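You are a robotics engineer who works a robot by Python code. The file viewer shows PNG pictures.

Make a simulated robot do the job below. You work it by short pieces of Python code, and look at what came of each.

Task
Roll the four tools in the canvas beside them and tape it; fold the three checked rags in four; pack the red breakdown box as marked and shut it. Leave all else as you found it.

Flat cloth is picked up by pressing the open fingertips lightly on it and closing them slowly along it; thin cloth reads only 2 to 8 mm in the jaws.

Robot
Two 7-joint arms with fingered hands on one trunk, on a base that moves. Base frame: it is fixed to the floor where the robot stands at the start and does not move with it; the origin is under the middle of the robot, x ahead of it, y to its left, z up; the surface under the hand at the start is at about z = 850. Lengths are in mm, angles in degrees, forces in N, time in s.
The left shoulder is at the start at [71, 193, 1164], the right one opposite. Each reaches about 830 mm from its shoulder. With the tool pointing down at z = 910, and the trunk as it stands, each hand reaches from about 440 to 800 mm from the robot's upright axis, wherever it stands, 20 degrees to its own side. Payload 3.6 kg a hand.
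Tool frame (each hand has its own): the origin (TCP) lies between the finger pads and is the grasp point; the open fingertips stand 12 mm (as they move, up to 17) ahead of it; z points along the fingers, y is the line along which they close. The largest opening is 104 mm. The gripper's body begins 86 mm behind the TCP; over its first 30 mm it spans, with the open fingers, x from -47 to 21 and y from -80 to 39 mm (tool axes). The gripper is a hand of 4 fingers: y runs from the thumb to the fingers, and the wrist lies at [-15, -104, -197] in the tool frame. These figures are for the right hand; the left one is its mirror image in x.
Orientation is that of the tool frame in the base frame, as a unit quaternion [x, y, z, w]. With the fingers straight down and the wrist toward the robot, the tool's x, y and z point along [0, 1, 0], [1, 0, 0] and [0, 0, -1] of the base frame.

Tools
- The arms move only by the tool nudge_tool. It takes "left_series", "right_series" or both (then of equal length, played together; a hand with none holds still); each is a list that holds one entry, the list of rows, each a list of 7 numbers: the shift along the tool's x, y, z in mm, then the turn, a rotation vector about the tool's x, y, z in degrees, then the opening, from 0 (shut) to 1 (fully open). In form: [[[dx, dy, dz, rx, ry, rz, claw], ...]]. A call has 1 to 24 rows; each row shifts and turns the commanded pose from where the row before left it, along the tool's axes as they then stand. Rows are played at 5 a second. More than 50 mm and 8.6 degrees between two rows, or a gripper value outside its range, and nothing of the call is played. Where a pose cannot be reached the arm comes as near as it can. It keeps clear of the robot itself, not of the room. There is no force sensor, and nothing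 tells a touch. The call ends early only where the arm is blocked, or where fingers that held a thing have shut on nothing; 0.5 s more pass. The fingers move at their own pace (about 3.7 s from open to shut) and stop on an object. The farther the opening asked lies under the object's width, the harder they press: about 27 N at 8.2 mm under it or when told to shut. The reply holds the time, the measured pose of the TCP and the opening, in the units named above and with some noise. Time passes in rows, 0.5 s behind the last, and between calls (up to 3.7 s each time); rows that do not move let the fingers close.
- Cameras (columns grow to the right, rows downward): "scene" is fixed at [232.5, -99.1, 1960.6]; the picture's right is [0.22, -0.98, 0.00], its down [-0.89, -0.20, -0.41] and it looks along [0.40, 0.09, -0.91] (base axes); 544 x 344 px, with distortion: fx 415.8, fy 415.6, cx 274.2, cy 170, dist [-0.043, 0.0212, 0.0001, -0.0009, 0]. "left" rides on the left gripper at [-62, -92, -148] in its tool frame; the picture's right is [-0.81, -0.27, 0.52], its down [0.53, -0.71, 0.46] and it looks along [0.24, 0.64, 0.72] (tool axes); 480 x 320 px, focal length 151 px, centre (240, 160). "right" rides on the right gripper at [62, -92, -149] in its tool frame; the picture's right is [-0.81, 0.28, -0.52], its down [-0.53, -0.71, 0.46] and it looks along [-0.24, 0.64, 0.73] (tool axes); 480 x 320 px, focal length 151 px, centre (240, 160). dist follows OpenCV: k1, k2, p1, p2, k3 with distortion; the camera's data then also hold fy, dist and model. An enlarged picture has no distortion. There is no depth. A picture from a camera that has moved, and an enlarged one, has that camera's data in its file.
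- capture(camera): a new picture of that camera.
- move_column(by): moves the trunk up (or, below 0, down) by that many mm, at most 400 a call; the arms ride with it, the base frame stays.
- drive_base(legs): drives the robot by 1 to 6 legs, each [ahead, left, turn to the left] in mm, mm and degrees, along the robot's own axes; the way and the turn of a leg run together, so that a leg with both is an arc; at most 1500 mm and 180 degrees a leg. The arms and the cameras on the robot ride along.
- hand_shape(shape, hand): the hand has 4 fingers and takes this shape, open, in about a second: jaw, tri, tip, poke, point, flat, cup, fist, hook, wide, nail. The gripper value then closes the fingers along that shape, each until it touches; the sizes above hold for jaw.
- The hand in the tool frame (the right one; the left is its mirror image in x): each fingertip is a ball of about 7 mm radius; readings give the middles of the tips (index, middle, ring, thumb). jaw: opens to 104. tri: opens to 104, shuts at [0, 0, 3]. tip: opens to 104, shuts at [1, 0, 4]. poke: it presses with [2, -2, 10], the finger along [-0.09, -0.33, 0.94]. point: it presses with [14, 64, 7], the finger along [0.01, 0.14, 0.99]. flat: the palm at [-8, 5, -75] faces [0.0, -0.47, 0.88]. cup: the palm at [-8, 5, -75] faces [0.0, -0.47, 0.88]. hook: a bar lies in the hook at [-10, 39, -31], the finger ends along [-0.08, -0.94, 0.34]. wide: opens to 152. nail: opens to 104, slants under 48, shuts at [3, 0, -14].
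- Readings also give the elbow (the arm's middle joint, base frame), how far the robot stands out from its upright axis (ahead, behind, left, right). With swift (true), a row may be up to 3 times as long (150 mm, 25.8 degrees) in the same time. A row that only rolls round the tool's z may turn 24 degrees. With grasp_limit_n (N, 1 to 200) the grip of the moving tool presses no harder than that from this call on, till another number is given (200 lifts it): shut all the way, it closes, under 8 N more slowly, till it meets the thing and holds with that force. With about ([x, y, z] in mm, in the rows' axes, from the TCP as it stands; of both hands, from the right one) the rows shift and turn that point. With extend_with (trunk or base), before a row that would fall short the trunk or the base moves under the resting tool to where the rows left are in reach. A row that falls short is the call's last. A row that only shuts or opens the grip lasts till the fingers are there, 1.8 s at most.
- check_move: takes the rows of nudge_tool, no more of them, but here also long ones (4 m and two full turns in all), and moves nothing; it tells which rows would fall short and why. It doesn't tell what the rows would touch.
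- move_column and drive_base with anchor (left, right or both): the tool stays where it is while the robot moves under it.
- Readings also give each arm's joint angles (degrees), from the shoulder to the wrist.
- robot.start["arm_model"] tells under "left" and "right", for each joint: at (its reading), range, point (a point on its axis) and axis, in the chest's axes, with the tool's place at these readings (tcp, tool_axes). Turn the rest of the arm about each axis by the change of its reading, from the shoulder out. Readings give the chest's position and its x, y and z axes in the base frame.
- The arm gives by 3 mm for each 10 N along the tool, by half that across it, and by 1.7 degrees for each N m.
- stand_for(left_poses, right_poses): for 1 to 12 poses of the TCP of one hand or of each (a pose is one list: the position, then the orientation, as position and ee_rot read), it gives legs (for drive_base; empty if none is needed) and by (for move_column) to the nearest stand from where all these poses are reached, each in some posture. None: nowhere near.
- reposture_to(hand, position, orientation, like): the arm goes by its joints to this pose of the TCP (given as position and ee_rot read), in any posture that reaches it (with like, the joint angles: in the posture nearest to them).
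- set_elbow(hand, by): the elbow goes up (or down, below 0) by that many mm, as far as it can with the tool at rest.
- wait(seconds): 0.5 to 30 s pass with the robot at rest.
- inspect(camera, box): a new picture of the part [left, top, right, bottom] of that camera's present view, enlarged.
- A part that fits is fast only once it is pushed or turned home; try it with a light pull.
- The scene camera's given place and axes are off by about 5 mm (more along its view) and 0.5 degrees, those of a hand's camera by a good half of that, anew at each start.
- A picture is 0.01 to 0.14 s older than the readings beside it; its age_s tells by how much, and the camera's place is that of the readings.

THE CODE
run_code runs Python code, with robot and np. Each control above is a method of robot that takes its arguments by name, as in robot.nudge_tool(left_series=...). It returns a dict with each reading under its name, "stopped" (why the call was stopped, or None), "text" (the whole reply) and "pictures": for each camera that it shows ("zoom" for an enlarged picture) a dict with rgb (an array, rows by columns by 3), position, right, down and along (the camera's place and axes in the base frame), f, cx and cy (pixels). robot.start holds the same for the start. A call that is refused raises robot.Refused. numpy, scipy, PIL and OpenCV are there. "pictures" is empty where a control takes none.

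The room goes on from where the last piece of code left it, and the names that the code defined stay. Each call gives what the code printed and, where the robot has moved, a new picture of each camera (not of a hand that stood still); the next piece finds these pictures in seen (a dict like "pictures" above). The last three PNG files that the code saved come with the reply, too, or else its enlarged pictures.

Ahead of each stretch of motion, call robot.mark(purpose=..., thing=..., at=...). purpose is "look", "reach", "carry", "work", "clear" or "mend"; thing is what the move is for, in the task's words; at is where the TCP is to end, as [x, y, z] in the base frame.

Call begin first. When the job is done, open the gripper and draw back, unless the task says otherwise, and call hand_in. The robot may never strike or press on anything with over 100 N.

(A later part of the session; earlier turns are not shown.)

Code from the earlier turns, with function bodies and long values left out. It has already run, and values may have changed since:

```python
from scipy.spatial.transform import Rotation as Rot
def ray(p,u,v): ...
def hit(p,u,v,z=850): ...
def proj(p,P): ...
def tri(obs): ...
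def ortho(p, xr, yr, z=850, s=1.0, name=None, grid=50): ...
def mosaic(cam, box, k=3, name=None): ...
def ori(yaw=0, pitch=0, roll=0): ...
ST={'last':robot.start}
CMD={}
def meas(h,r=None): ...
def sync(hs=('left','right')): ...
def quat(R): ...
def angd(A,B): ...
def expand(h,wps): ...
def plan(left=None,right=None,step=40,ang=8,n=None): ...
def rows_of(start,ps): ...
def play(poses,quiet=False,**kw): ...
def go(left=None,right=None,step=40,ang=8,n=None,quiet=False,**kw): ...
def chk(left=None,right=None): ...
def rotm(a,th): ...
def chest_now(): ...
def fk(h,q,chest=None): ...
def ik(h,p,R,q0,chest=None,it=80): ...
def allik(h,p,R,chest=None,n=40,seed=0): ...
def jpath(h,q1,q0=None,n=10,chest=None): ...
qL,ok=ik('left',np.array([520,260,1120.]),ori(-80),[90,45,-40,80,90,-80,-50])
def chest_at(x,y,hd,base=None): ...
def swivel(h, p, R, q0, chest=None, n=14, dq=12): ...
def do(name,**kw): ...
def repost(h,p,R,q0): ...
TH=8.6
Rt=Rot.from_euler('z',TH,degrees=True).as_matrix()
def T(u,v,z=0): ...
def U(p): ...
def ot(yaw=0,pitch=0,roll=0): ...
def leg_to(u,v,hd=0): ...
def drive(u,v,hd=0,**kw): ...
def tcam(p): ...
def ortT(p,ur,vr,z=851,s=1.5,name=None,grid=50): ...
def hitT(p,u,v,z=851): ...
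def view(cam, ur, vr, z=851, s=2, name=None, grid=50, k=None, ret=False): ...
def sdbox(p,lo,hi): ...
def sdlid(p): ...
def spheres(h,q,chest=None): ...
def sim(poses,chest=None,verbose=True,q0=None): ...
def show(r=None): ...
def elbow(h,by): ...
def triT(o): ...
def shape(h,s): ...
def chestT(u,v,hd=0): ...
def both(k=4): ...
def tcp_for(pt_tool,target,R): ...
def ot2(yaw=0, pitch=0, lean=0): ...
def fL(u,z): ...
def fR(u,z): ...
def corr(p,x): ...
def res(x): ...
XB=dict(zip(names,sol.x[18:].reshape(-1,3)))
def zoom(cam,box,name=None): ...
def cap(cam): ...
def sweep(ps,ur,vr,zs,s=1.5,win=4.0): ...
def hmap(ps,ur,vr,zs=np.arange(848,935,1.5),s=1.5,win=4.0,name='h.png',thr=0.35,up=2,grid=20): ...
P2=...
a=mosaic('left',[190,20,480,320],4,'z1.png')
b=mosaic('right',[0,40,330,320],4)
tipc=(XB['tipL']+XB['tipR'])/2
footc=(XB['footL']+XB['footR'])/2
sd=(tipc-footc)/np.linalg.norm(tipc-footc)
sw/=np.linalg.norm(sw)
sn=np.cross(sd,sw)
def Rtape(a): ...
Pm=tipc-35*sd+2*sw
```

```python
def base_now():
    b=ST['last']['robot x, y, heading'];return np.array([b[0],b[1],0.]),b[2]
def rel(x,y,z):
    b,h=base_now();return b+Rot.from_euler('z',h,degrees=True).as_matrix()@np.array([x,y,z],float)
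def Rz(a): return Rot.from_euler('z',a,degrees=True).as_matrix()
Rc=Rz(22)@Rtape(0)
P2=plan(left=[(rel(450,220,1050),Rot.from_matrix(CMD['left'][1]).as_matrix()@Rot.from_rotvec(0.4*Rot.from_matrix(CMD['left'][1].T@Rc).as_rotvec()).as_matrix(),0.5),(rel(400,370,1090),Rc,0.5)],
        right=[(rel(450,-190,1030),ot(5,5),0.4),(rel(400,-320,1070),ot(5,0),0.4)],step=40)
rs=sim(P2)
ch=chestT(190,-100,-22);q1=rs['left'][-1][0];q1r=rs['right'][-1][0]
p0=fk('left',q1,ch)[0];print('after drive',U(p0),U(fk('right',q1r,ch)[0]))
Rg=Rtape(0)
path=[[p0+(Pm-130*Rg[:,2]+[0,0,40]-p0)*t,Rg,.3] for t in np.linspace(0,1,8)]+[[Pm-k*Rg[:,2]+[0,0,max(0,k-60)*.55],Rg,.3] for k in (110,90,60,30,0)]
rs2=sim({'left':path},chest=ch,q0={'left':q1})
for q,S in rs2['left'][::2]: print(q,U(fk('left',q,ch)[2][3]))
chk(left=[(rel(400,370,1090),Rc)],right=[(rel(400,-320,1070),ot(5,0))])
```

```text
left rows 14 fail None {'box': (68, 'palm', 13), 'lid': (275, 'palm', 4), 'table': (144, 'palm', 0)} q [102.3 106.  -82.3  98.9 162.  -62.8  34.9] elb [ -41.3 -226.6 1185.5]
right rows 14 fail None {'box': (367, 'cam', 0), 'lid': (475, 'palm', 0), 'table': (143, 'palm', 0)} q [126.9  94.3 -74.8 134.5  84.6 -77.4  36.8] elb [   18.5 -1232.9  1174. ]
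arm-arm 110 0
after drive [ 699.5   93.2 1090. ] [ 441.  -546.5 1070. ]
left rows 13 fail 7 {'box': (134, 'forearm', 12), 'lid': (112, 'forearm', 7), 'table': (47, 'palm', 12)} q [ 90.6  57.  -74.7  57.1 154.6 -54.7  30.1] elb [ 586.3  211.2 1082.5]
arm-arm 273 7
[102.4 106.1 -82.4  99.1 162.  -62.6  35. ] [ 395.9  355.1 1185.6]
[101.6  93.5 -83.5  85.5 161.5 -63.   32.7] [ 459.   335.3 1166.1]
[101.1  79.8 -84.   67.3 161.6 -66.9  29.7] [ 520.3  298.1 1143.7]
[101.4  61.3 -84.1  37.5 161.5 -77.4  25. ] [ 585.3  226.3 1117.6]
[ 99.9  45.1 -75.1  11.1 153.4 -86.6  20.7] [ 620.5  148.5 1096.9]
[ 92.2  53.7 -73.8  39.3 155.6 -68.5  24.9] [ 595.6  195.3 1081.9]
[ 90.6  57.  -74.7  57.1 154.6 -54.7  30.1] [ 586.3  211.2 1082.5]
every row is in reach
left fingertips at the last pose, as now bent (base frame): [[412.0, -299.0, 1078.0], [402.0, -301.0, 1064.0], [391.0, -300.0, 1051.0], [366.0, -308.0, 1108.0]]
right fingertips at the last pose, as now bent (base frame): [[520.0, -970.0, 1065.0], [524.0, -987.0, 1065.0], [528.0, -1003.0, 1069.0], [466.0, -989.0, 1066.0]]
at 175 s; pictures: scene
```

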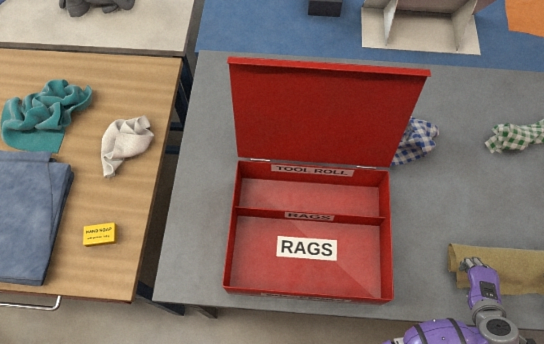

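```python
def slerp(A,B,t): return A@Rot.from_rotvec(t*Rot.from_matrix(A.T@B).as_rotvec()).as_matrix()
robot.mark(purpose='reach',thing='tape strip',at=Pm.tolist())
A_=CMD['left'][1]
P2=plan(left=[(rel(450,220,1050),slerp(A_,Rc,0.35),0.5),(rel(400,370,1090),slerp(A_,Rc,0.8),0.5)],
        right=[(rel(450,-190,1030),ot(5,5),0.4),(rel(400,-320,1070),ot(5,0),0.4)],step=40)
rs=sim(P2);r=play(P2)
def leg_between(b,bh,u,v,hd):
    d=Rz(-bh)@(T(u,v)-b);th=np.radians(hd+TH-bh)
    if abs(th)>1e-4:
        V=np.array([[np.sin(th),-(1-np.cos(th))],[1-np.cos(th),np.sin(th)]])/th; a=np.linalg.solve(V,d[:2])
    else: a=d[:2]
    return [float(a[0]),float(a[1]),float(np.degrees(th))]
def drives(stands,**kw):
    b,bh=base_now();legs=[]
    for u,v,hd in stands:
        legs.append(leg_between(b,bh,u,v,hd));b,bh=T(u,v),hd+TH
    print(np.array(legs));return do('drive_base',legs=legs,**kw)
r=drives([(20,-90,0),(190,-100,-22)])
```

```text
left rows 11 fail None {'box': (88, 'palm', 10), 'lid': (278, 'palm', 3), 'table': (148, 'palm', 0)} q [ 91.  106.7 -66.7 100.7 152.7 -61.4  27. ] elb [ -37.9 -228.  1205.3]
right rows 11 fail None {'box': (372, 'cam', 0), 'lid': (479, 'palm', 0), 'table': (146, 'palm', 0)} q [127.   94.3 -74.8 134.5  84.6 -77.4  36.8] elb [   18.5 -1232.9  1174. ]
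arm-arm 118 0
left uv [ 337.9 -354.5 1090.7] err [-0.2 -0.   0.7] 0.3 w 50.8 q [ 94 106 -69 101 152 -62  27] elb [ -39.4 -227.7 1202. ]
right uv [  341.7 -1045.5  1069.2] err [ 1.2 -1.  -0.8] 0.5 w 41.2 q [124  95 -73 134  84 -76  36] elb [   15.8 -1233.2  1176. ]
t 177.8 base [ -60.5 -725.9] 0.2 chest [  -3.2 -727.2 1176.2] stopped None
[[ 81.6 635.8  -0.2]
 [169.8  22.8 -22. ]]
left uv [ 693.   101.9 1090.3] err [0. 0. 0.] 0.0 w 50.8 q [ 94 106 -68 101 152 -62  28] elb [ 387.7  357.  1202. ]
right uv [ 446.6 -543.3 1068.8] err [0. 0. 0.] 0.0 w 41.2 q [124  95 -73 134  84 -76  36] elb [  74.1 -599.8 1176. ]
t 185.3 base [ 190.3 -102.5] -21.1 chest [ 240.2 -121.9 1176.2] stopped None
at 185 s; pictures: scene, right, left
```

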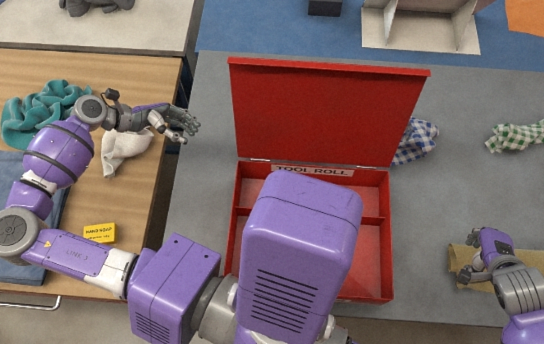

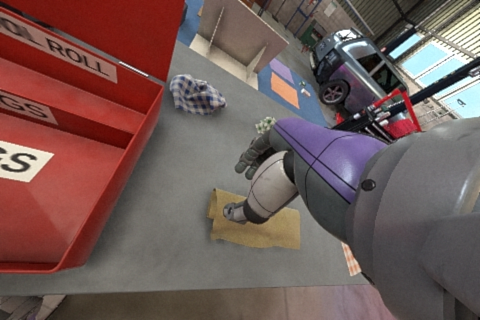

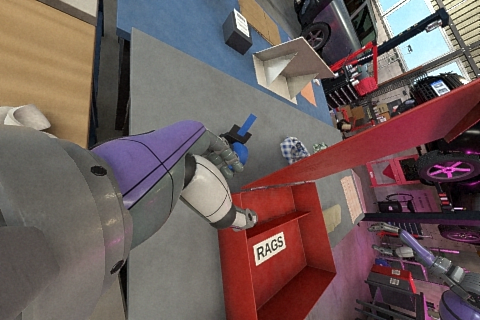

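```python
D4=zoom('left',[205,105,285,170],'z1.png')
print([proj(D4,XB[k]) for k in('tipL','tipR','footL','footR')])
Rg=Rtape(0)
for q in swivel('left',Pm-45*Rg[:,2],Rg,[90,57,-74,57,154,-54,30],n=6,dq=20): print(q,U(fk('left',q)[2][3]))
```

```text
[array([273.4,  34.8]), array([302.3,  55.4]), array([204.1, 133.5]), array([233.8, 150.6])]
[ 96.2  52.7 -83.2  41.5 162.  -65.1  23.6] [ 593.8  195.1 1090. ]
[ 92.2  52.4 -73.4  41.8 154.3 -65.9  26.3] [ 590.6  195.7 1080.7]
[ 86.8  50.7 -58.9  41.5 142.6 -68.1  30. ] [ 587.3  192.4 1066.3]
[ 82.   48.3 -44.4  41.5 130.8 -71.1  33.3] [ 584.3  186.7 1051.8]
[ 78.3  45.  -30.2  41.5 118.6 -74.8  35.9] [ 582.2  177.6 1037.7]
[ 75.9  40.9 -16.2  41.6 106.  -79.2  37.8] [ 581.4  165.  1025. ]
[ 75.   36.3  -2.7  41.6  93.1 -84.2  38.7] [ 582.1  149.1 1014.8]
[ 75.3  31.5  10.4  41.5  79.9 -89.4  38.3] [ 584.5  130.9 1008.3]
at 185 s; pictures: z1.png
```

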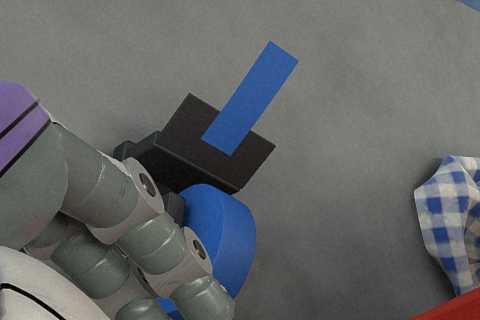

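```python
shape('left','tip')
r=elbow('left',-110)
W=[(T(790,70,1040),Rg,0.55),(Pm-55*Rg[:,2]+[0,0,0],Rg,0.28)]
P2=plan(left=W,step=22)
rs=sim(P2);print([q for q,S in rs['left'][::3]])
chk(left=[w[:2] for w in W]+[(Pm,)])
```

```text
left tip 94.1 [[0.4, 57.9, 2.0], [9.9, -4.1, -44.9], [24.3, -6.7, -50.3], [0.0, -58.9, 1.9]]
left uv [ 693.   102.3 1090.8] err [-0.   0.4  0.5] 0.3 w 98.7 q [ 162  108 -117  101  129  -75   45] elb [ 397.9  350.4 1108. ]
right uv [ 446.1 -543.1 1068.9] err [-0.5  0.2  0.1] 0.0 w 41.2 q [123  95 -72 134  85 -76  36] elb [  74.1 -599.8 1176. ]
t 188.3 base [ 190.7 -102.5] -21.2 chest [ 239.9 -121.7 1176. ] stopped None
left rows 14 fail None {'box': (145, 'elbow', 13), 'lid': (125, 'palm', 1), 'table': (47, 'palm', 13)} q [ 96.3  51.6 -83.   37.4 162.  -67.9  22.8] elb [ 596.1  189.8 1088.8]
arm-arm 521 13
[array([ 162.4,  104.7, -122.2,   97.2,  133.2,  -72. ,   43.2]), array([ 161.1,   93.3, -137.5,   85.8,  151.8,  -63.9,   34.1]), array([100.7,  81.7, -85.1,  74.1, 162. , -62.7,  29.7]), array([ 97.7,  70.7, -83.8,  63.2, 162. , -62.1,  27.4]), array([ 96.4,  57.4, -83.2,  46.1, 162. , -65.3,  24.3])]
every row is in reach
left fingertips at the last pose, as now bent (base frame): [[921.0, 44.0, 913.0], [878.0, 102.0, 945.0], [867.0, 112.0, 935.0], [832.0, 60.0, 987.0]]
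at 188 s; pictures: scene, left
```

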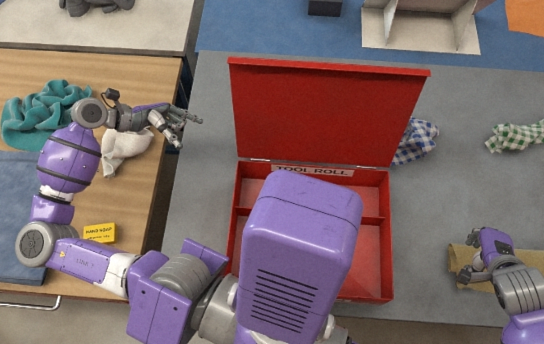

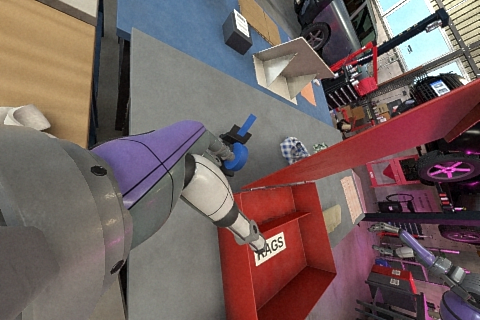

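```python
r=play(P2)
print(r['left_fingertips'])
D5=zoom('left',[195,100,330,230],'z1.png')
print([proj(D5,XB[k]) for k in('tipL','tipR','footL','footR')])
```

```text
left uv [893.3 -25.7 949.9] err [-0.6  0.6  0.7] 0.2 w 27.7 q [ 90  51 -67  38 149 -69  27] elb [ 592.   189.6 1076. ]
right uv [ 445.9 -542.9 1069.2] err [-0.6  0.4  0.4] 0.1 w 41.2 q [123  95 -72 134  84 -76  36] elb [  74.1 -599.8 1176. ]
t 192.1 base [ 190.6 -102.5] -21.2 chest [ 239.4 -121.4 1176.8] stopped None
[[-0.6, 14.7, 3.5], [8.8, -3.7, -48.8], [25.2, -7.5, -57.0], [-1.2, -17.2, 2.3]]
[array([277.8, 212.9]), array([291.3, 225.5]), array([177.5, 268.3]), array([197.4, 277. ])]
at 192 s; pictures: scene, left, z1.png
```

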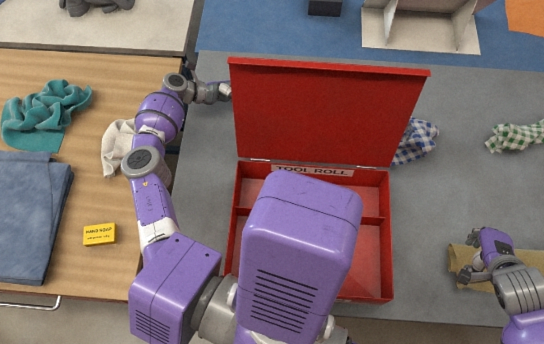

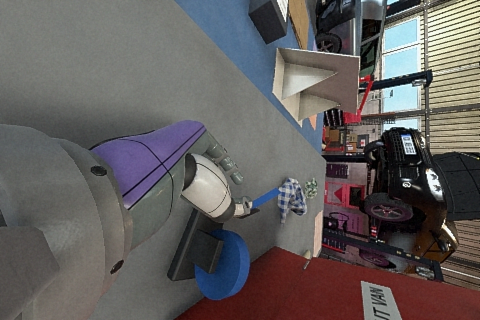

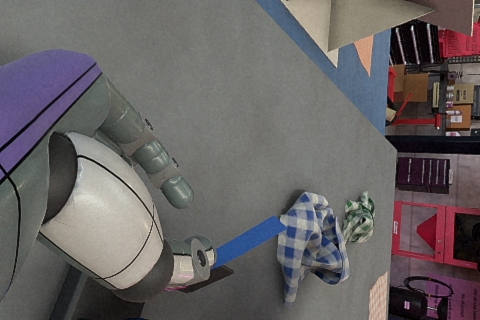

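```python
D6=zoom('left',[230,175,290,220],'z1.png')
print([proj(D6,XB[k]) for k in('tipL','tipR')])
p,R=meas('left')
for nm,o in {'tipL':[(D4,270,41),(D5,274.5,215)],'tipR':[(D4,298,60),(D5,286,227.5)]}.items():
    X,e=tri(o);print(nm,U(X),np.array(e),R.T@(X-p),R.T@(XB[nm]-p))
```

```text
[array([366.9,  81.7]), array([406. , 117.9])]
tipL [897.9 -76.4 973.5] [0.8 0.8] [-31.9   1.2  46.3] [-35.    0.7  45.3]
tipR [890.6 -97.8 973.1] [0.1 0.1] [-31.8   1.3  68.8] [-35.3   1.   69.2]
at 192 s; pictures: z1.png
```

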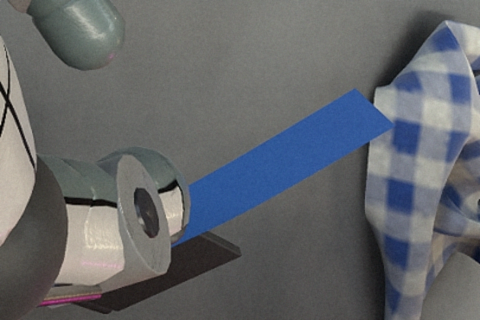

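```python
p0,R_=CMD['left'][0].copy(),CMD['left'][1]
def tl(x,y,z): return p0+R_@np.array([x,y,z],float)
r=go(left=[(tl(2,2,28),),(tl(3.5,2,53.5),)],step=12)
D6=zoom('left',[210,160,300,225],'z1.png')
r=go(left=[(None,None,0.0),(None,)],n=[4,2],grasp_limit_n=10)
print(r['left_fingertips'])
D7=zoom('left',[210,160,300,225],'z2.png')
```

```text
left uv [877.1 -73.7 945.4] err [1.4 2.9 0.4] 0.5 w 28.1 q [ 84  53 -59  54 141 -59  35] elb [ 578.   203.9 1060. ]
right uv [ 446.7 -542.5 1069.2] err [0.1 0.8 0.4] 0.2 w 41.2 q [123  95 -72 134  84 -76  36] elb [  75.1 -600.  1176. ]
t 193.7 base [ 190.7 -102.5] -21.1 chest [ 240.2 -121.1 1176.4] stopped None
STOPPED stopped in row 5 (left hand): the held thing left the tool; the commanded pose is now the measured one
left uv [876.1 -73.8 945.6] err [0.4 2.7 0.6] 0.6 w 0.0 q [ 84  53 -59  54 141 -59  35] elb [ 578.   203.9 1060. ]
right uv [ 446.  -543.2 1069. ] err [-0.6  0.1  0.2] 0.1 w 41.2 q [123  95 -72 134  84 -76  36] elb [  74.1 -599.8 1176. ]
t 196.4 base [ 190.6 -102.6] -21.2 chest [ 239.7 -121.7 1176.3] stopped stopped in row 5 (left hand): the held thing left the tool; the commanded pose is now the measured one
[[-1.0, 6.9, 5.4], [7.2, -3.7, -50.5], [25.3, -6.8, -57.5], [1.8, -6.5, 4.5]]
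at 196 s; pictures: scene, left, z1.png, z2.png
```

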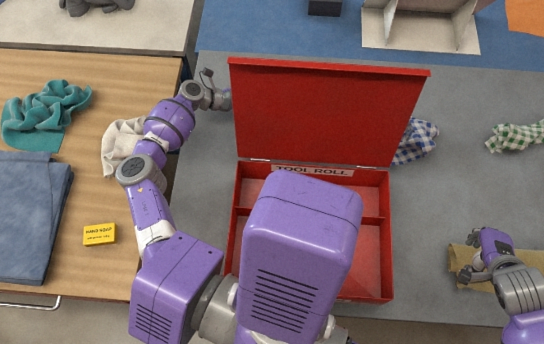

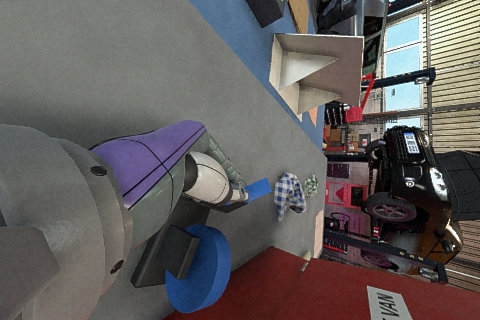

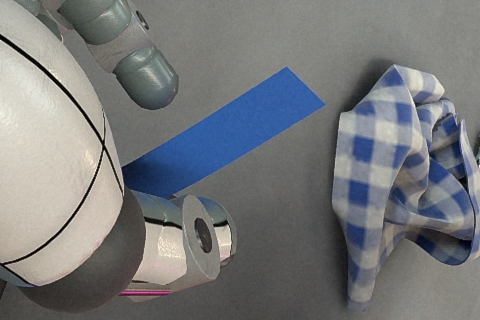

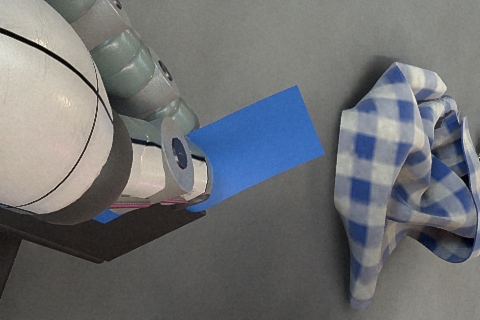

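```python
XL=tri([(D4,270,41),(D5,274.5,215)])[0];XR=tri([(D4,298,60),(D5,286,227.5)])[0]
print(proj(D6,XL),proj(D6,XR),'seen (286,67),(325,104)')
a=mosaic('left',[110,150,300,320],5,'z1.png')
```

```text
[281.8  67. ] [318.  102.6] seen (286,67),(325,104)
at 196 s; pictures: z1.png
```

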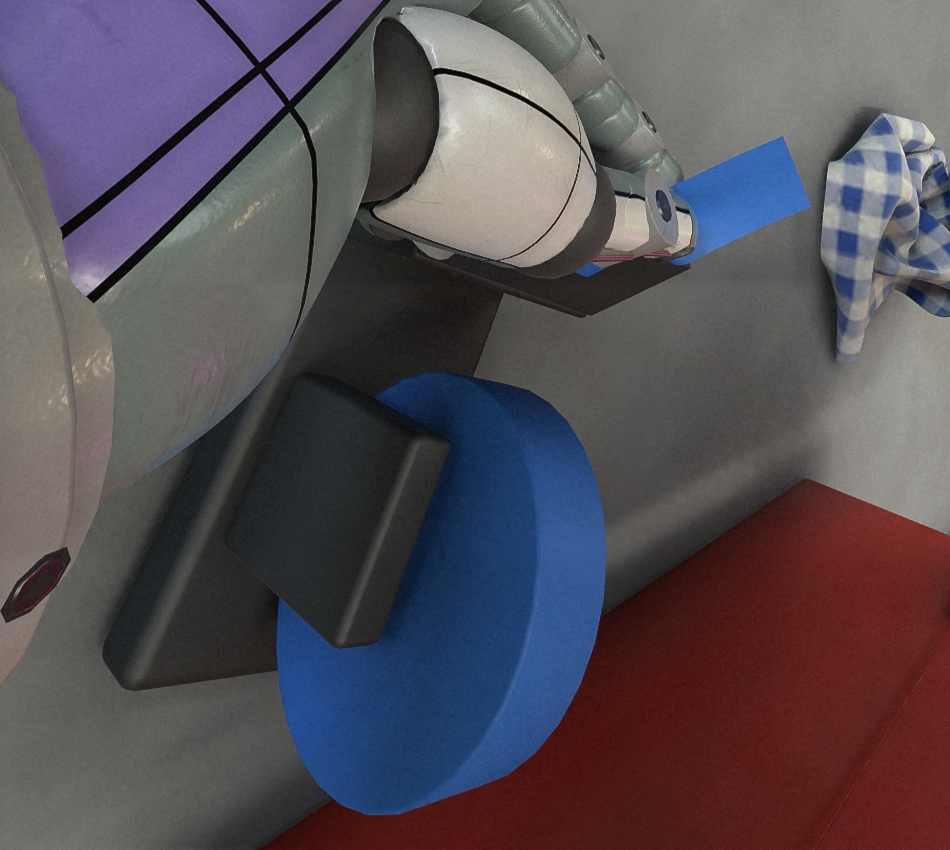

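```python
robot.mark(purpose='carry',thing='tape strip',at=T(405,-731,872).tolist())
p0,R_=CMD['left'][0].copy(),CMD['left'][1]
print(CMD['left'][2])
r=go(left=[(tl(2,-10,-2),None,0.0),(tl(6,-30,-3),)],step=4)
print(r['left_fingertips'])
a=mosaic('left',[170,140,320,280],6,'z1.png')
```

```text
0.0
left uv [851.9 -63.  960.2] err [ 0.4 -0.6  0.3] 0.1 w 0.0 q [ 80  60 -57  66 142 -55  38] elb [ 558.7  237.1 1069. ]
right uv [ 446.1 -543.2 1069.1] err [-0.5  0.1  0.3] 0.1 w 41.2 q [123  95 -72 134  84 -76  36] elb [  74.1 -599.8 1176. ]
t 198.7 base [ 190.6 -102.6] -21.2 chest [ 239.7 -121.7 1176.4] stopped None
[[-2.0, 6.0, 5.6], [8.3, -3.6, -56.7], [25.1, -4.8, -63.5], [0.5, -6.8, 4.0]]
at 201 s; pictures: scene, left, z1.png
```

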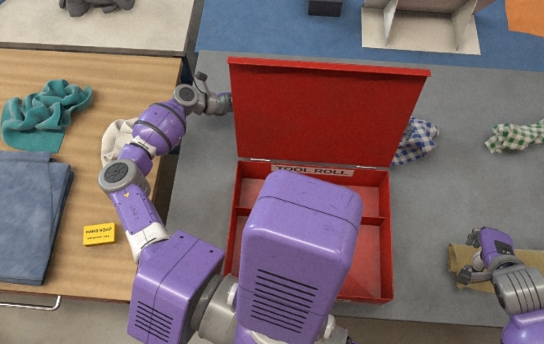

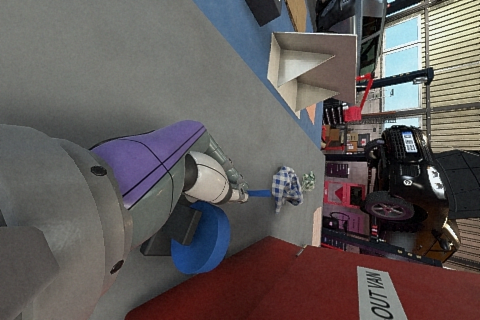

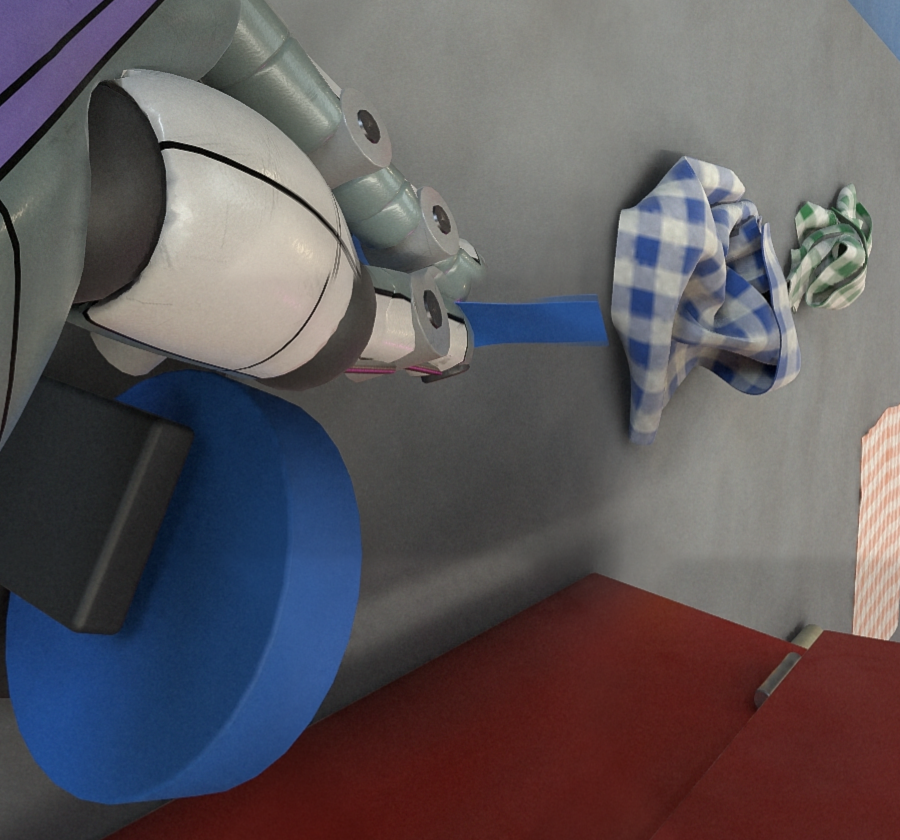

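```python
r=go(left=[(T(845,-55,985),),(T(825,10,1020),)],step=[9,20])
a=mosaic('left',[170,140,320,280],6,'z1.png');p=zoom('scene',[190,70,260,120],'z2.png')
```

```text
left uv [ 824.8   10.1 1020. ] err [-0.2  0.1  0. ] 0.1 w 0.0 q [ 78  73 -53  73 146 -61  40] elb [ 522.   288.2 1106. ]
right uv [ 446.1 -543.2 1069. ] err [-0.5  0.1  0.2] 0.1 w 41.2 q [123  95 -72 134  84 -76  36] elb [  74.1 -599.8 1176. ]
t 203.1 base [ 190.7 -102.5] -21.2 chest [ 239.7 -121.7 1176.4] stopped None
at 207 s; pictures: scene, left, z1.png, z2.png
```

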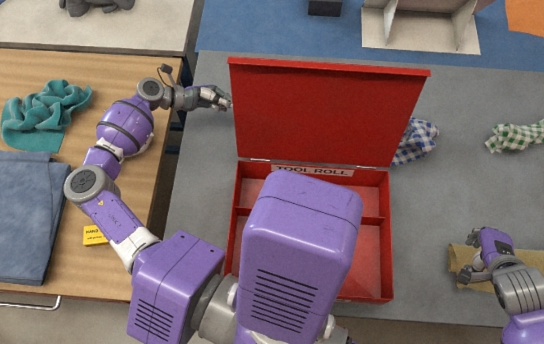

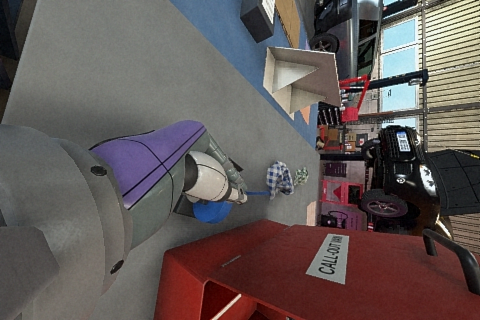

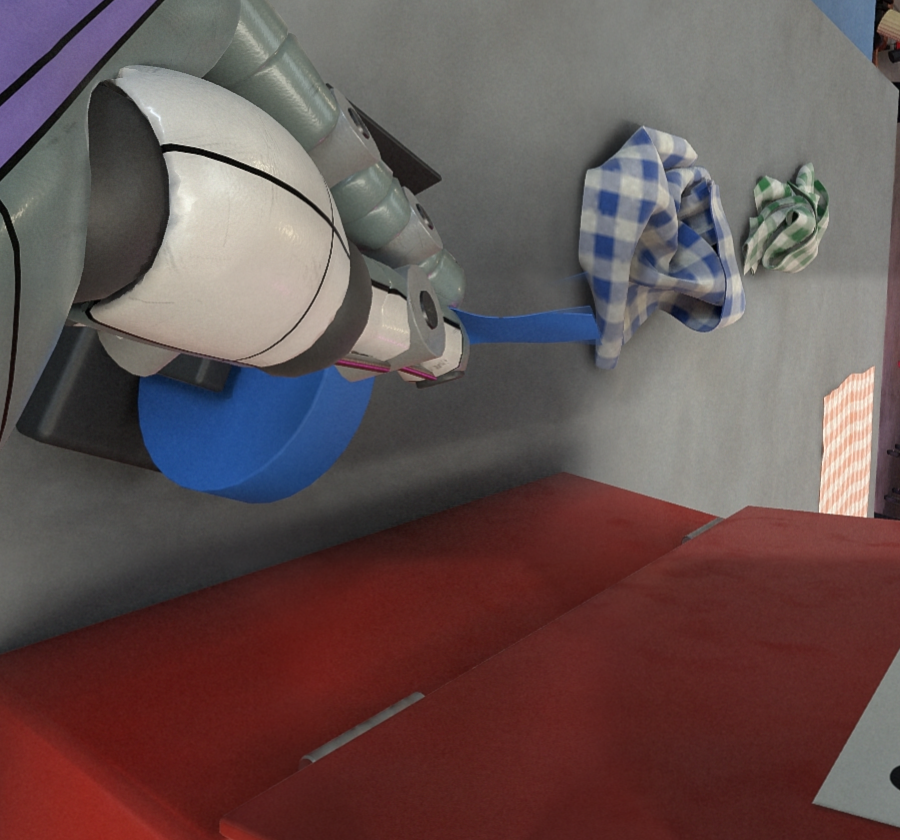

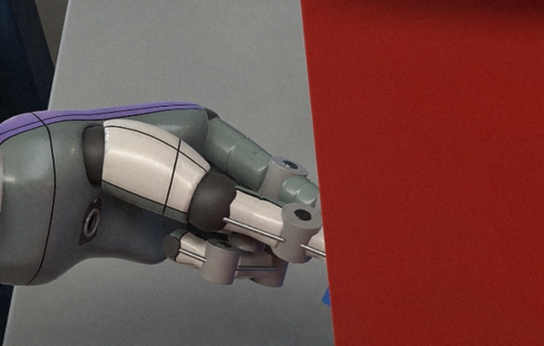

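```python
P2=plan(left=[(T(770,85,1060),),(T(690,110,1090),)],step=35)
rs=sim(P2);r=play(P2)
Rap=ot(90,-60)
print(Rap.T@Rt)
for st in((-40,-730,0),(-40,-800,0),(0,-650,-20)):
    ch=chestT(*st);print(st)
    for q in swivel('left',T(403,-731,870),Rap,[60,30,-20,100,110,-70,60],ch,n=6,dq=22): print('  ',q,U(fk('left',q,ch)[2][3]))
```

```text
left rows 6 fail None {'box': (148, 'palm', 0), 'lid': (128, 'palm', 0), 'table': (132, 'palm', 0)} q [101.8 106.4 -82.2  97.7 162.  -64.6  33.8] elb [ 383.9  358.7 1187.8]
arm-arm 571 0
left uv [ 690.2  109.7 1089.3] err [ 0.2 -0.3 -0.7] 0.3 w 0.0 q [ 99 107 -80  98 163 -64  33] elb [ 383.9  358.6 1192. ]
right uv [ 446.1 -543.2 1069. ] err [-0.5  0.1  0.2] 0.0 w 41.2 q [123  95 -72 134  84 -76  36] elb [  74.1 -599.8 1176. ]
t 213.1 base [ 190.6 -102.6] -21.2 chest [ 239.8 -121.7 1176.2] stopped None
[[-1.  -0.   0. ]
 [ 0.   0.5 -0.9]
 [ 0.  -0.9 -0.5]]
(-40, -730, 0)
   [ 135.9   30.6 -133.6  112.9  102.8  -31.   157.5] [ 302.4 -396.5 1232.1]
   [ 126.5   36.6 -121.1  112.9   94.5  -41.4  160.1] [ 295.  -371.5 1190. ]
   [ 115.4   40.5 -107.1  112.9   88.2  -51.5  160.4] [ 284.9 -356.1 1145.6]
   [103.6  42.  -92.5 112.9  83.  -61.2 159.5] [ 272.9 -350.2 1101.7]
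   [ 91.6  41.2 -77.8 112.9  77.9 -70.8 157.8] [ 259.3 -353.1 1058.4]
   [ 80.1  38.1 -63.5 112.9  72.6 -80.5 155.1] [ 243.7 -365.2 1015.2]
   [ 69.7  32.6 -50.  112.9  66.5 -90.6 151.4] [ 226.1 -388.   973.1]
   [  61.2   24.8  -37.8  112.9   59.1 -100.9  146.1] [ 207.6 -422.8  935.2]
   [  54.8   15.4  -27.3  112.9   50.1 -110.7  138.9] [ 189.4 -467.7  906. ]
   [  53.8   13.3  -25.4  112.9   48.  -112.6  137.1] [ 186.  -477.7  901.5]
(-40, -800, 0)
   [ 135.7   44.1 -133.8  114.7  104.3  -36.2  145.1] [ 263.9 -405.3 1219. ]
   [ 125.5   49.4 -120.   114.7   97.   -45.4  147.8] [ 252.6 -387.  1180.2]
   [ 113.7   52.5 -105.1  114.7   91.6  -54.   148.6] [ 241.3 -377.1 1142.2]
   [101.2  53.4 -89.6 114.7  87.  -62.1 148.5] [ 230.3 -374.1 1105.6]
   [ 88.7  52.4 -74.2 114.7  82.7 -70.2 147.7] [ 219.2 -377.4 1068.9]
   [ 76.9  49.1 -59.1 114.7  78.1 -78.9 146.2] [ 207.5 -387.9 1030.5]
   [ 66.4  43.4 -44.8 114.7  72.8 -88.4 143.7] [ 195.1 -407.9  990.1]
   [ 58.   35.3 -32.  114.7  66.2 -98.9 139.8] [ 182.6 -439.9  950.2]
   [  52.3   25.2  -21.   114.7   57.9 -109.5  134. ] [ 171.7 -483.8  916. ]
   [  51.    21.8  -17.9  114.7   54.9 -112.7  131.7] [ 168.9 -499.6  907.2]
(0, -650, -20)
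   [ 52.8  41.4 -37.2 131.1  58.  -92.4 170. ] [ 313.6 -353.6  952.9]
   [  45.1   31.5  -26.3  131.1   52.4 -102.7  162.8] [ 281.8 -386.   913.3]
   [  40.1   20.1  -17.4  131.1   44.8 -112.5  153.8] [ 248.5 -430.   882.8]
at 213 s; pictures: scene, left
```

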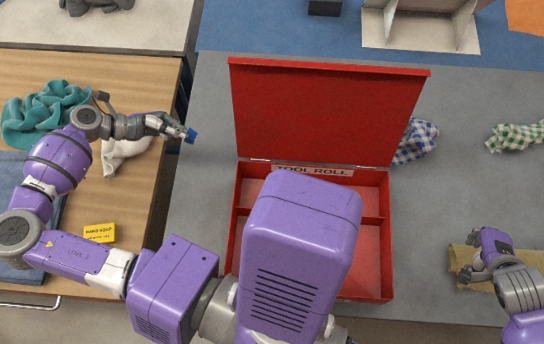

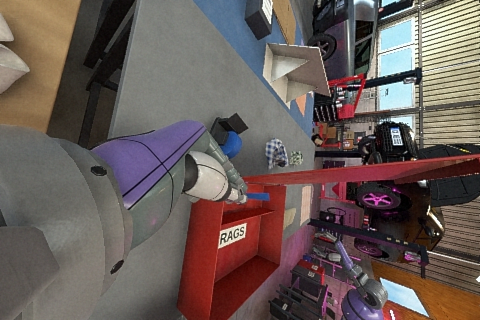

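```python
G1=zoom('left',[205,105,265,165],'z1.png')
G2=zoom('left',[225,175,285,215],'z2.png')
G3=zoom('scene',[165,115,215,155],'z3.png')
```

```text
at 217 s; pictures: z1.png, z2.png, z3.png
```

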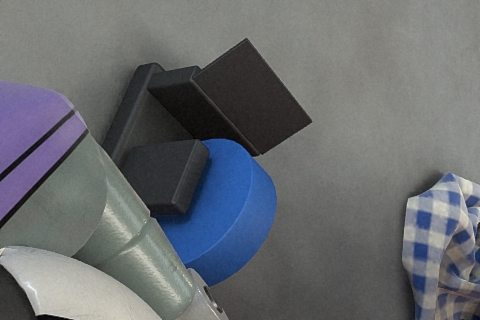

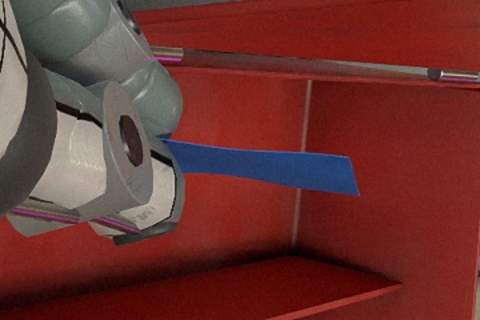

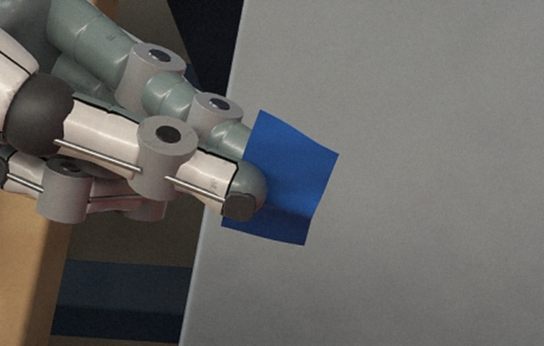

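```python
p,R=meas('left')
for o in ([(G2,350,156),(G3,260,110)],[(G2,360,195),(G3,339,154)],[(G2,360,195),(G3,260,110)],[(G2,350,156),(G3,339,154)]):
    X,e=tri(o);print(R.T@(X-p),np.array(e))
for px in((221,226),(304,245)):
    o=np.array(G3['position']);d=ray(G3,*px)
    for t in np.arange(900,1100,1.0):
        X=R.T@(o+d*t-p)
        if abs(np.hypot(X[0]+1,X[1])-35)<0.5: print(px,X)
```

```text
[-26.8 -19.6  11.6] [0.3 0.3]
[-20.7 -15.5  34.3] [0.6 0.6]
[-27.1 -23.9  13.1] [2.1 2.1]
[-20.4 -10.6  32.7] [1.5 1.5]
(221, 226) [  1.5 -35.4  13.4]
(221, 226) [  1.9 -34.6  13. ]
(221, 226) [30.1 15.9 -9.5]
(304, 245) [ -2.2 -35.2  37.5]
(304, 245) [27.8 19.1 14.9]
(304, 245) [28.3 19.9 14.6]
at 217 s; pictures: none, as the robot has not moved
```

```python
def frame(a,w):
    a=np.array(a,float);a/=np.linalg.norm(a);w=np.array(w,float);w-=a*(a@w);w/=np.linalg.norm(w);return np.array([a,w,np.cross(a,w)]).T
Ft=frame([-52.8,-35.2,20.4],[6.1,4.1,22.7]);sc=np.array([2.6,0,12.8])
def Rlay(e=5,beta=25,yaw=0):
    e,b=np.radians([e,beta]);return Rz(yaw+TH)@frame([np.cos(e),0,np.sin(e)],[0,-np.cos(b),-np.sin(b)])@Ft.T
Rap=Rlay();print(np.round(Rap.T@Rt,2))
pap=T(405,-731,864)-Rap@sc
Rpk=ot(60,15);ppk=T(428,-733,853)-Rpk@np.array([2,-2,10])
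for st in((-40,-850,20),(-20,-880,15),(-30,-900,25)):
    ch=chestT(*st);print(st)
    s=swivel('left',pap,Rap,[80,38,-63,112,72,-80,155],ch,n=3,dq=25)
    for q in s: print('  ',q,U(fk('left',q,ch)[2][3]))
    q2,ok=ik('right',ppk,Rpk,[100,40,-80,110,60,-70,30],ch);print('  R',q2,ok)
    if s:
        A,B=spheres('left',s[len(s)//2],ch)[0],spheres('right',q2,ch)[0]
        print('  gap',(np.linalg.norm(A[:,None,:3]-B[None,:,:3],axis=-1)-A[:,None,3]-B[None,:,3]).min())
```

```text
[[-0.8 -0.5  0.3]
 [-0.5  0.2 -0.9]
 [ 0.3 -0.9 -0.4]]
(-40, -850, 20)
   [ 113.8   35.3 -107.8   98.6  115.4  -49.1  152.6] [ 159.2 -404.9 1136.7]
   [102.2  36.9 -92.   98.6 104.8 -58.7 157. ] [ 144.8 -403.2 1091.8]
   [ 90.1  35.8 -75.6  98.6  95.5 -69.1 159. ] [ 131.8 -412.4 1045.8]
   [ 78.5  31.8 -59.4  98.5  86.6 -80.2 159.2] [ 121.2 -433.9 1000.3]
   [ 68.6  25.  -44.2  98.6  77.2 -92.1 157.6] [ 113.6 -468.7  958. ]
   [  61.    15.6  -30.5   98.6   66.5 -104.1  153.6] [ 110.9 -516.2  924.1]
   [  56.8    7.1  -20.9   98.5   57.  -113.   148.5] [ 112.8 -559.3  906.8]
  R [ 82.9  52.2 -77.6 123.6  30.4 -45.3  43.9] True
  gap 50.02826401933008
(-20, -880, 15)
   [ 112.7   49.2 -107.   106.3  112.6  -49.8  152.1] [ 157.1 -407.6 1136.3]
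   [ 99.7  50.4 -90.  106.3 104.4 -58.4 155.6] [ 143.  -407.1 1096.2]
   [ 86.4  49.1 -72.7 106.3  97.1 -67.6 157.6] [ 130.8 -414.8 1055.2]
   [ 73.9  45.  -55.7 106.3  90.1 -77.7 158.2] [ 120.6 -432.2 1012.4]
   [ 63.4  37.8 -39.8 106.3  82.3 -89.1 157.5] [ 113.3 -462.3  968.5]
   [  55.7   27.7  -25.7  106.3   73.3 -101.7  154.8] [ 111.3 -506.7  928.5]
   [  51.5   17.1  -14.7  106.3   63.6 -113.   150.1] [ 115.5 -556.9  901.7]
  R [ 84.8  39.8 -80.  120.4  28.5 -50.4  44.6] True
  gap 50.031929353001644
(-30, -900, 25)
   [ 114.7   34.1 -108.9   93.5  121.2  -53.2  142.4] [ 135.3 -442.8 1140.5]
   [103.7  35.8 -93.1  93.5 109.8 -62.1 147.5] [ 121.4 -441.4 1097.2]
   [ 92.   35.  -76.6  93.5  99.7 -72.1 150.3] [ 110.2 -450.4 1052.6]
   [ 80.9  31.3 -60.3  93.5  90.1 -82.8 151.3] [ 102.3 -470.8 1008.5]
   [ 71.2  24.7 -44.8  93.5  80.  -94.3 150.3] [  99.1 -503.8  967.3]
   [  63.9   15.8  -30.7   93.5   68.7 -106.   147. ] [ 101.6 -548.4  934. ]
   [  60.6    9.4  -22.7   93.4   60.9 -112.9  143.5] [ 106.2 -579.8  919.7]
  R [ 83.   49.2 -78.1 123.8  24.8 -51.   51.3] True
  gap 50.31633436042566
at 217 s; pictures: none, as the robot has not moved
```

```python
r=drives([(20,-100,0),(-35,-880,22)])
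shape('right','poke')
V=view('right',(340,580),(-920,-550),z=855,s=3,name='o1.png',grid=20)
G2=zoom('left',[225,175,285,215],'z2.png')
```

```text
[[-169.1  -29.    21.2]
 [-204.1 -759.8   22. ]]
left uv [ 180.6 -378.3 1089.3] err [0. 0. 0.] 0.0 w 0.0 q [ 99 106 -80  98 163 -64  33] elb [-212.5 -408.8 1192. ]
right uv [  453.6 -1019.5  1069.1] err [0. 0. 0.] 0.0 w 41.2 q [123  95 -72 134  84 -76  36] elb [  223.5 -1317.2  1176. ]
t 224.8 base [ -33.6 -875.1] 22.5 chest [  13.7 -856.1 1176.2] stopped None
right poke 0.0 [[1.9, 1.9, 3.2], [-8.6, -4.4, -45.0], [-25.8, -7.2, -51.5], [13.9, 2.3, -35.8]]
at 226 s; pictures: scene, right, left, o1.png, z2.png
```

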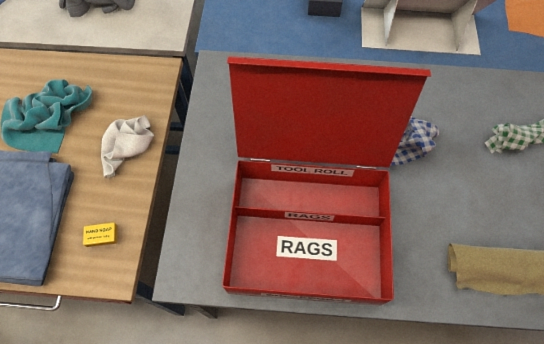

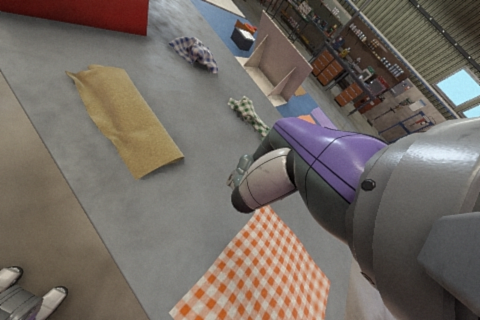

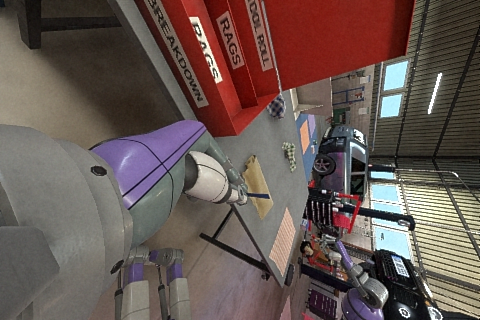

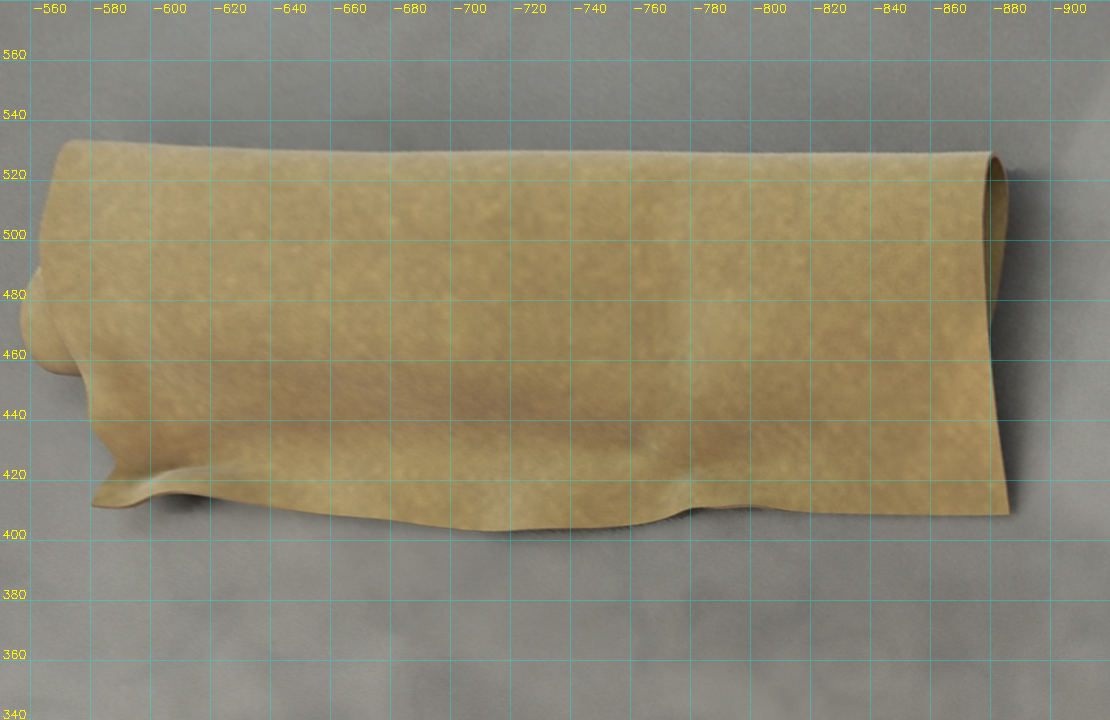

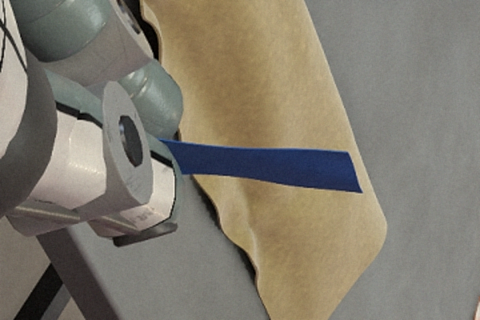

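```python
Rap=Rlay()
def lay(u,v,z,R=None):
    R=Rap if R is None else R;return (T(u,v,z)-R@sc,R,0.0)
tipk=np.array([1.9,1.9,3.2])
def pk(u,v,z,R=None):
    R=Rpk if R is None else R;return (T(u,v,z)-R@tipk,R,1.0)
P2=plan(left=[(T(330,-600,1010),slerp(CMD['left'][1],Rap,0.65),0.0),lay(406,-726,900)],right=[pk(450,-900,1010,ot(35,8)),pk(432,-775,925)],step=32)
rs=sim(P2)
chk(left=[(T(330,-600,1010),slerp(CMD['left'][1],Rap,0.65)),lay(406,-726,900)[:2],lay(406,-728,864)[:2]])
```

```text
left rows 15 fail None {'box': (112, 'palm', 5), 'lid': (281, 'cam', 14), 'table': (36, 'palm', 14)} q [ 93.1  36.7 -72.7  98.1  99.5 -74.5 156.8] elb [ 120.8 -427.1 1061.2]
right rows 15 fail None {'box': (354, 'palm', 14), 'lid': (424, 'palm', 14), 'table': (111, 'palm', 14)} q [102.1  61.5 -88.3 132.   38.5 -45.5  50.1] elb [  357.5 -1205.2  1119. ]
arm-arm 92 14
every row is in reach
left fingertips at the last pose, as now bent (base frame): [[509.0, -649.0, 864.0], [476.0, -608.0, 894.0], [460.0, -611.0, 904.0], [510.0, -655.0, 874.0]]
at 226 s; pictures: scene
```

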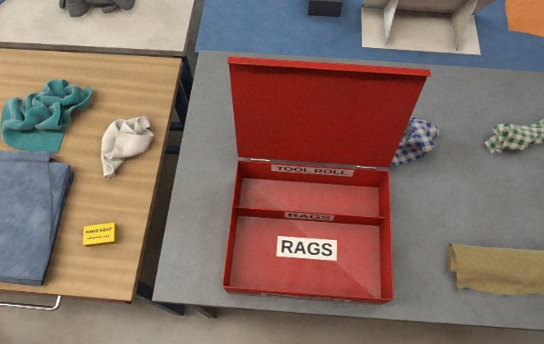

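```python
robot.mark(purpose='carry',thing='tape strip',at=lay(406,-728,864)[0].tolist())
r=play(P2)
b=mosaic('right',[80,70,300,260],5,'z1.png');a=mosaic('left',[170,110,340,270],5,'z2.png')
```

```text
left uv [ 403.9 -714.7  903.8] err [ 0.1 -1.  -0.1] 0.1 w 0.0 q [ 94  37 -74  98 100 -74 157] elb [ 121.7 -426.  1065. ]
right uv [ 431.6 -779.1  927.1] err [-0.7 -0.9 -0.5] 0.2 w 0.0 q [101  62 -87 132  39 -46  50] elb [  356.7 -1205.9  1116. ]
t 230.2 base [ -33.7 -875.3] 22.5 chest [  13.7 -857.  1176.2] stopped None
at 230 s; pictures: scene, right, left, z1.png, z2.png
```

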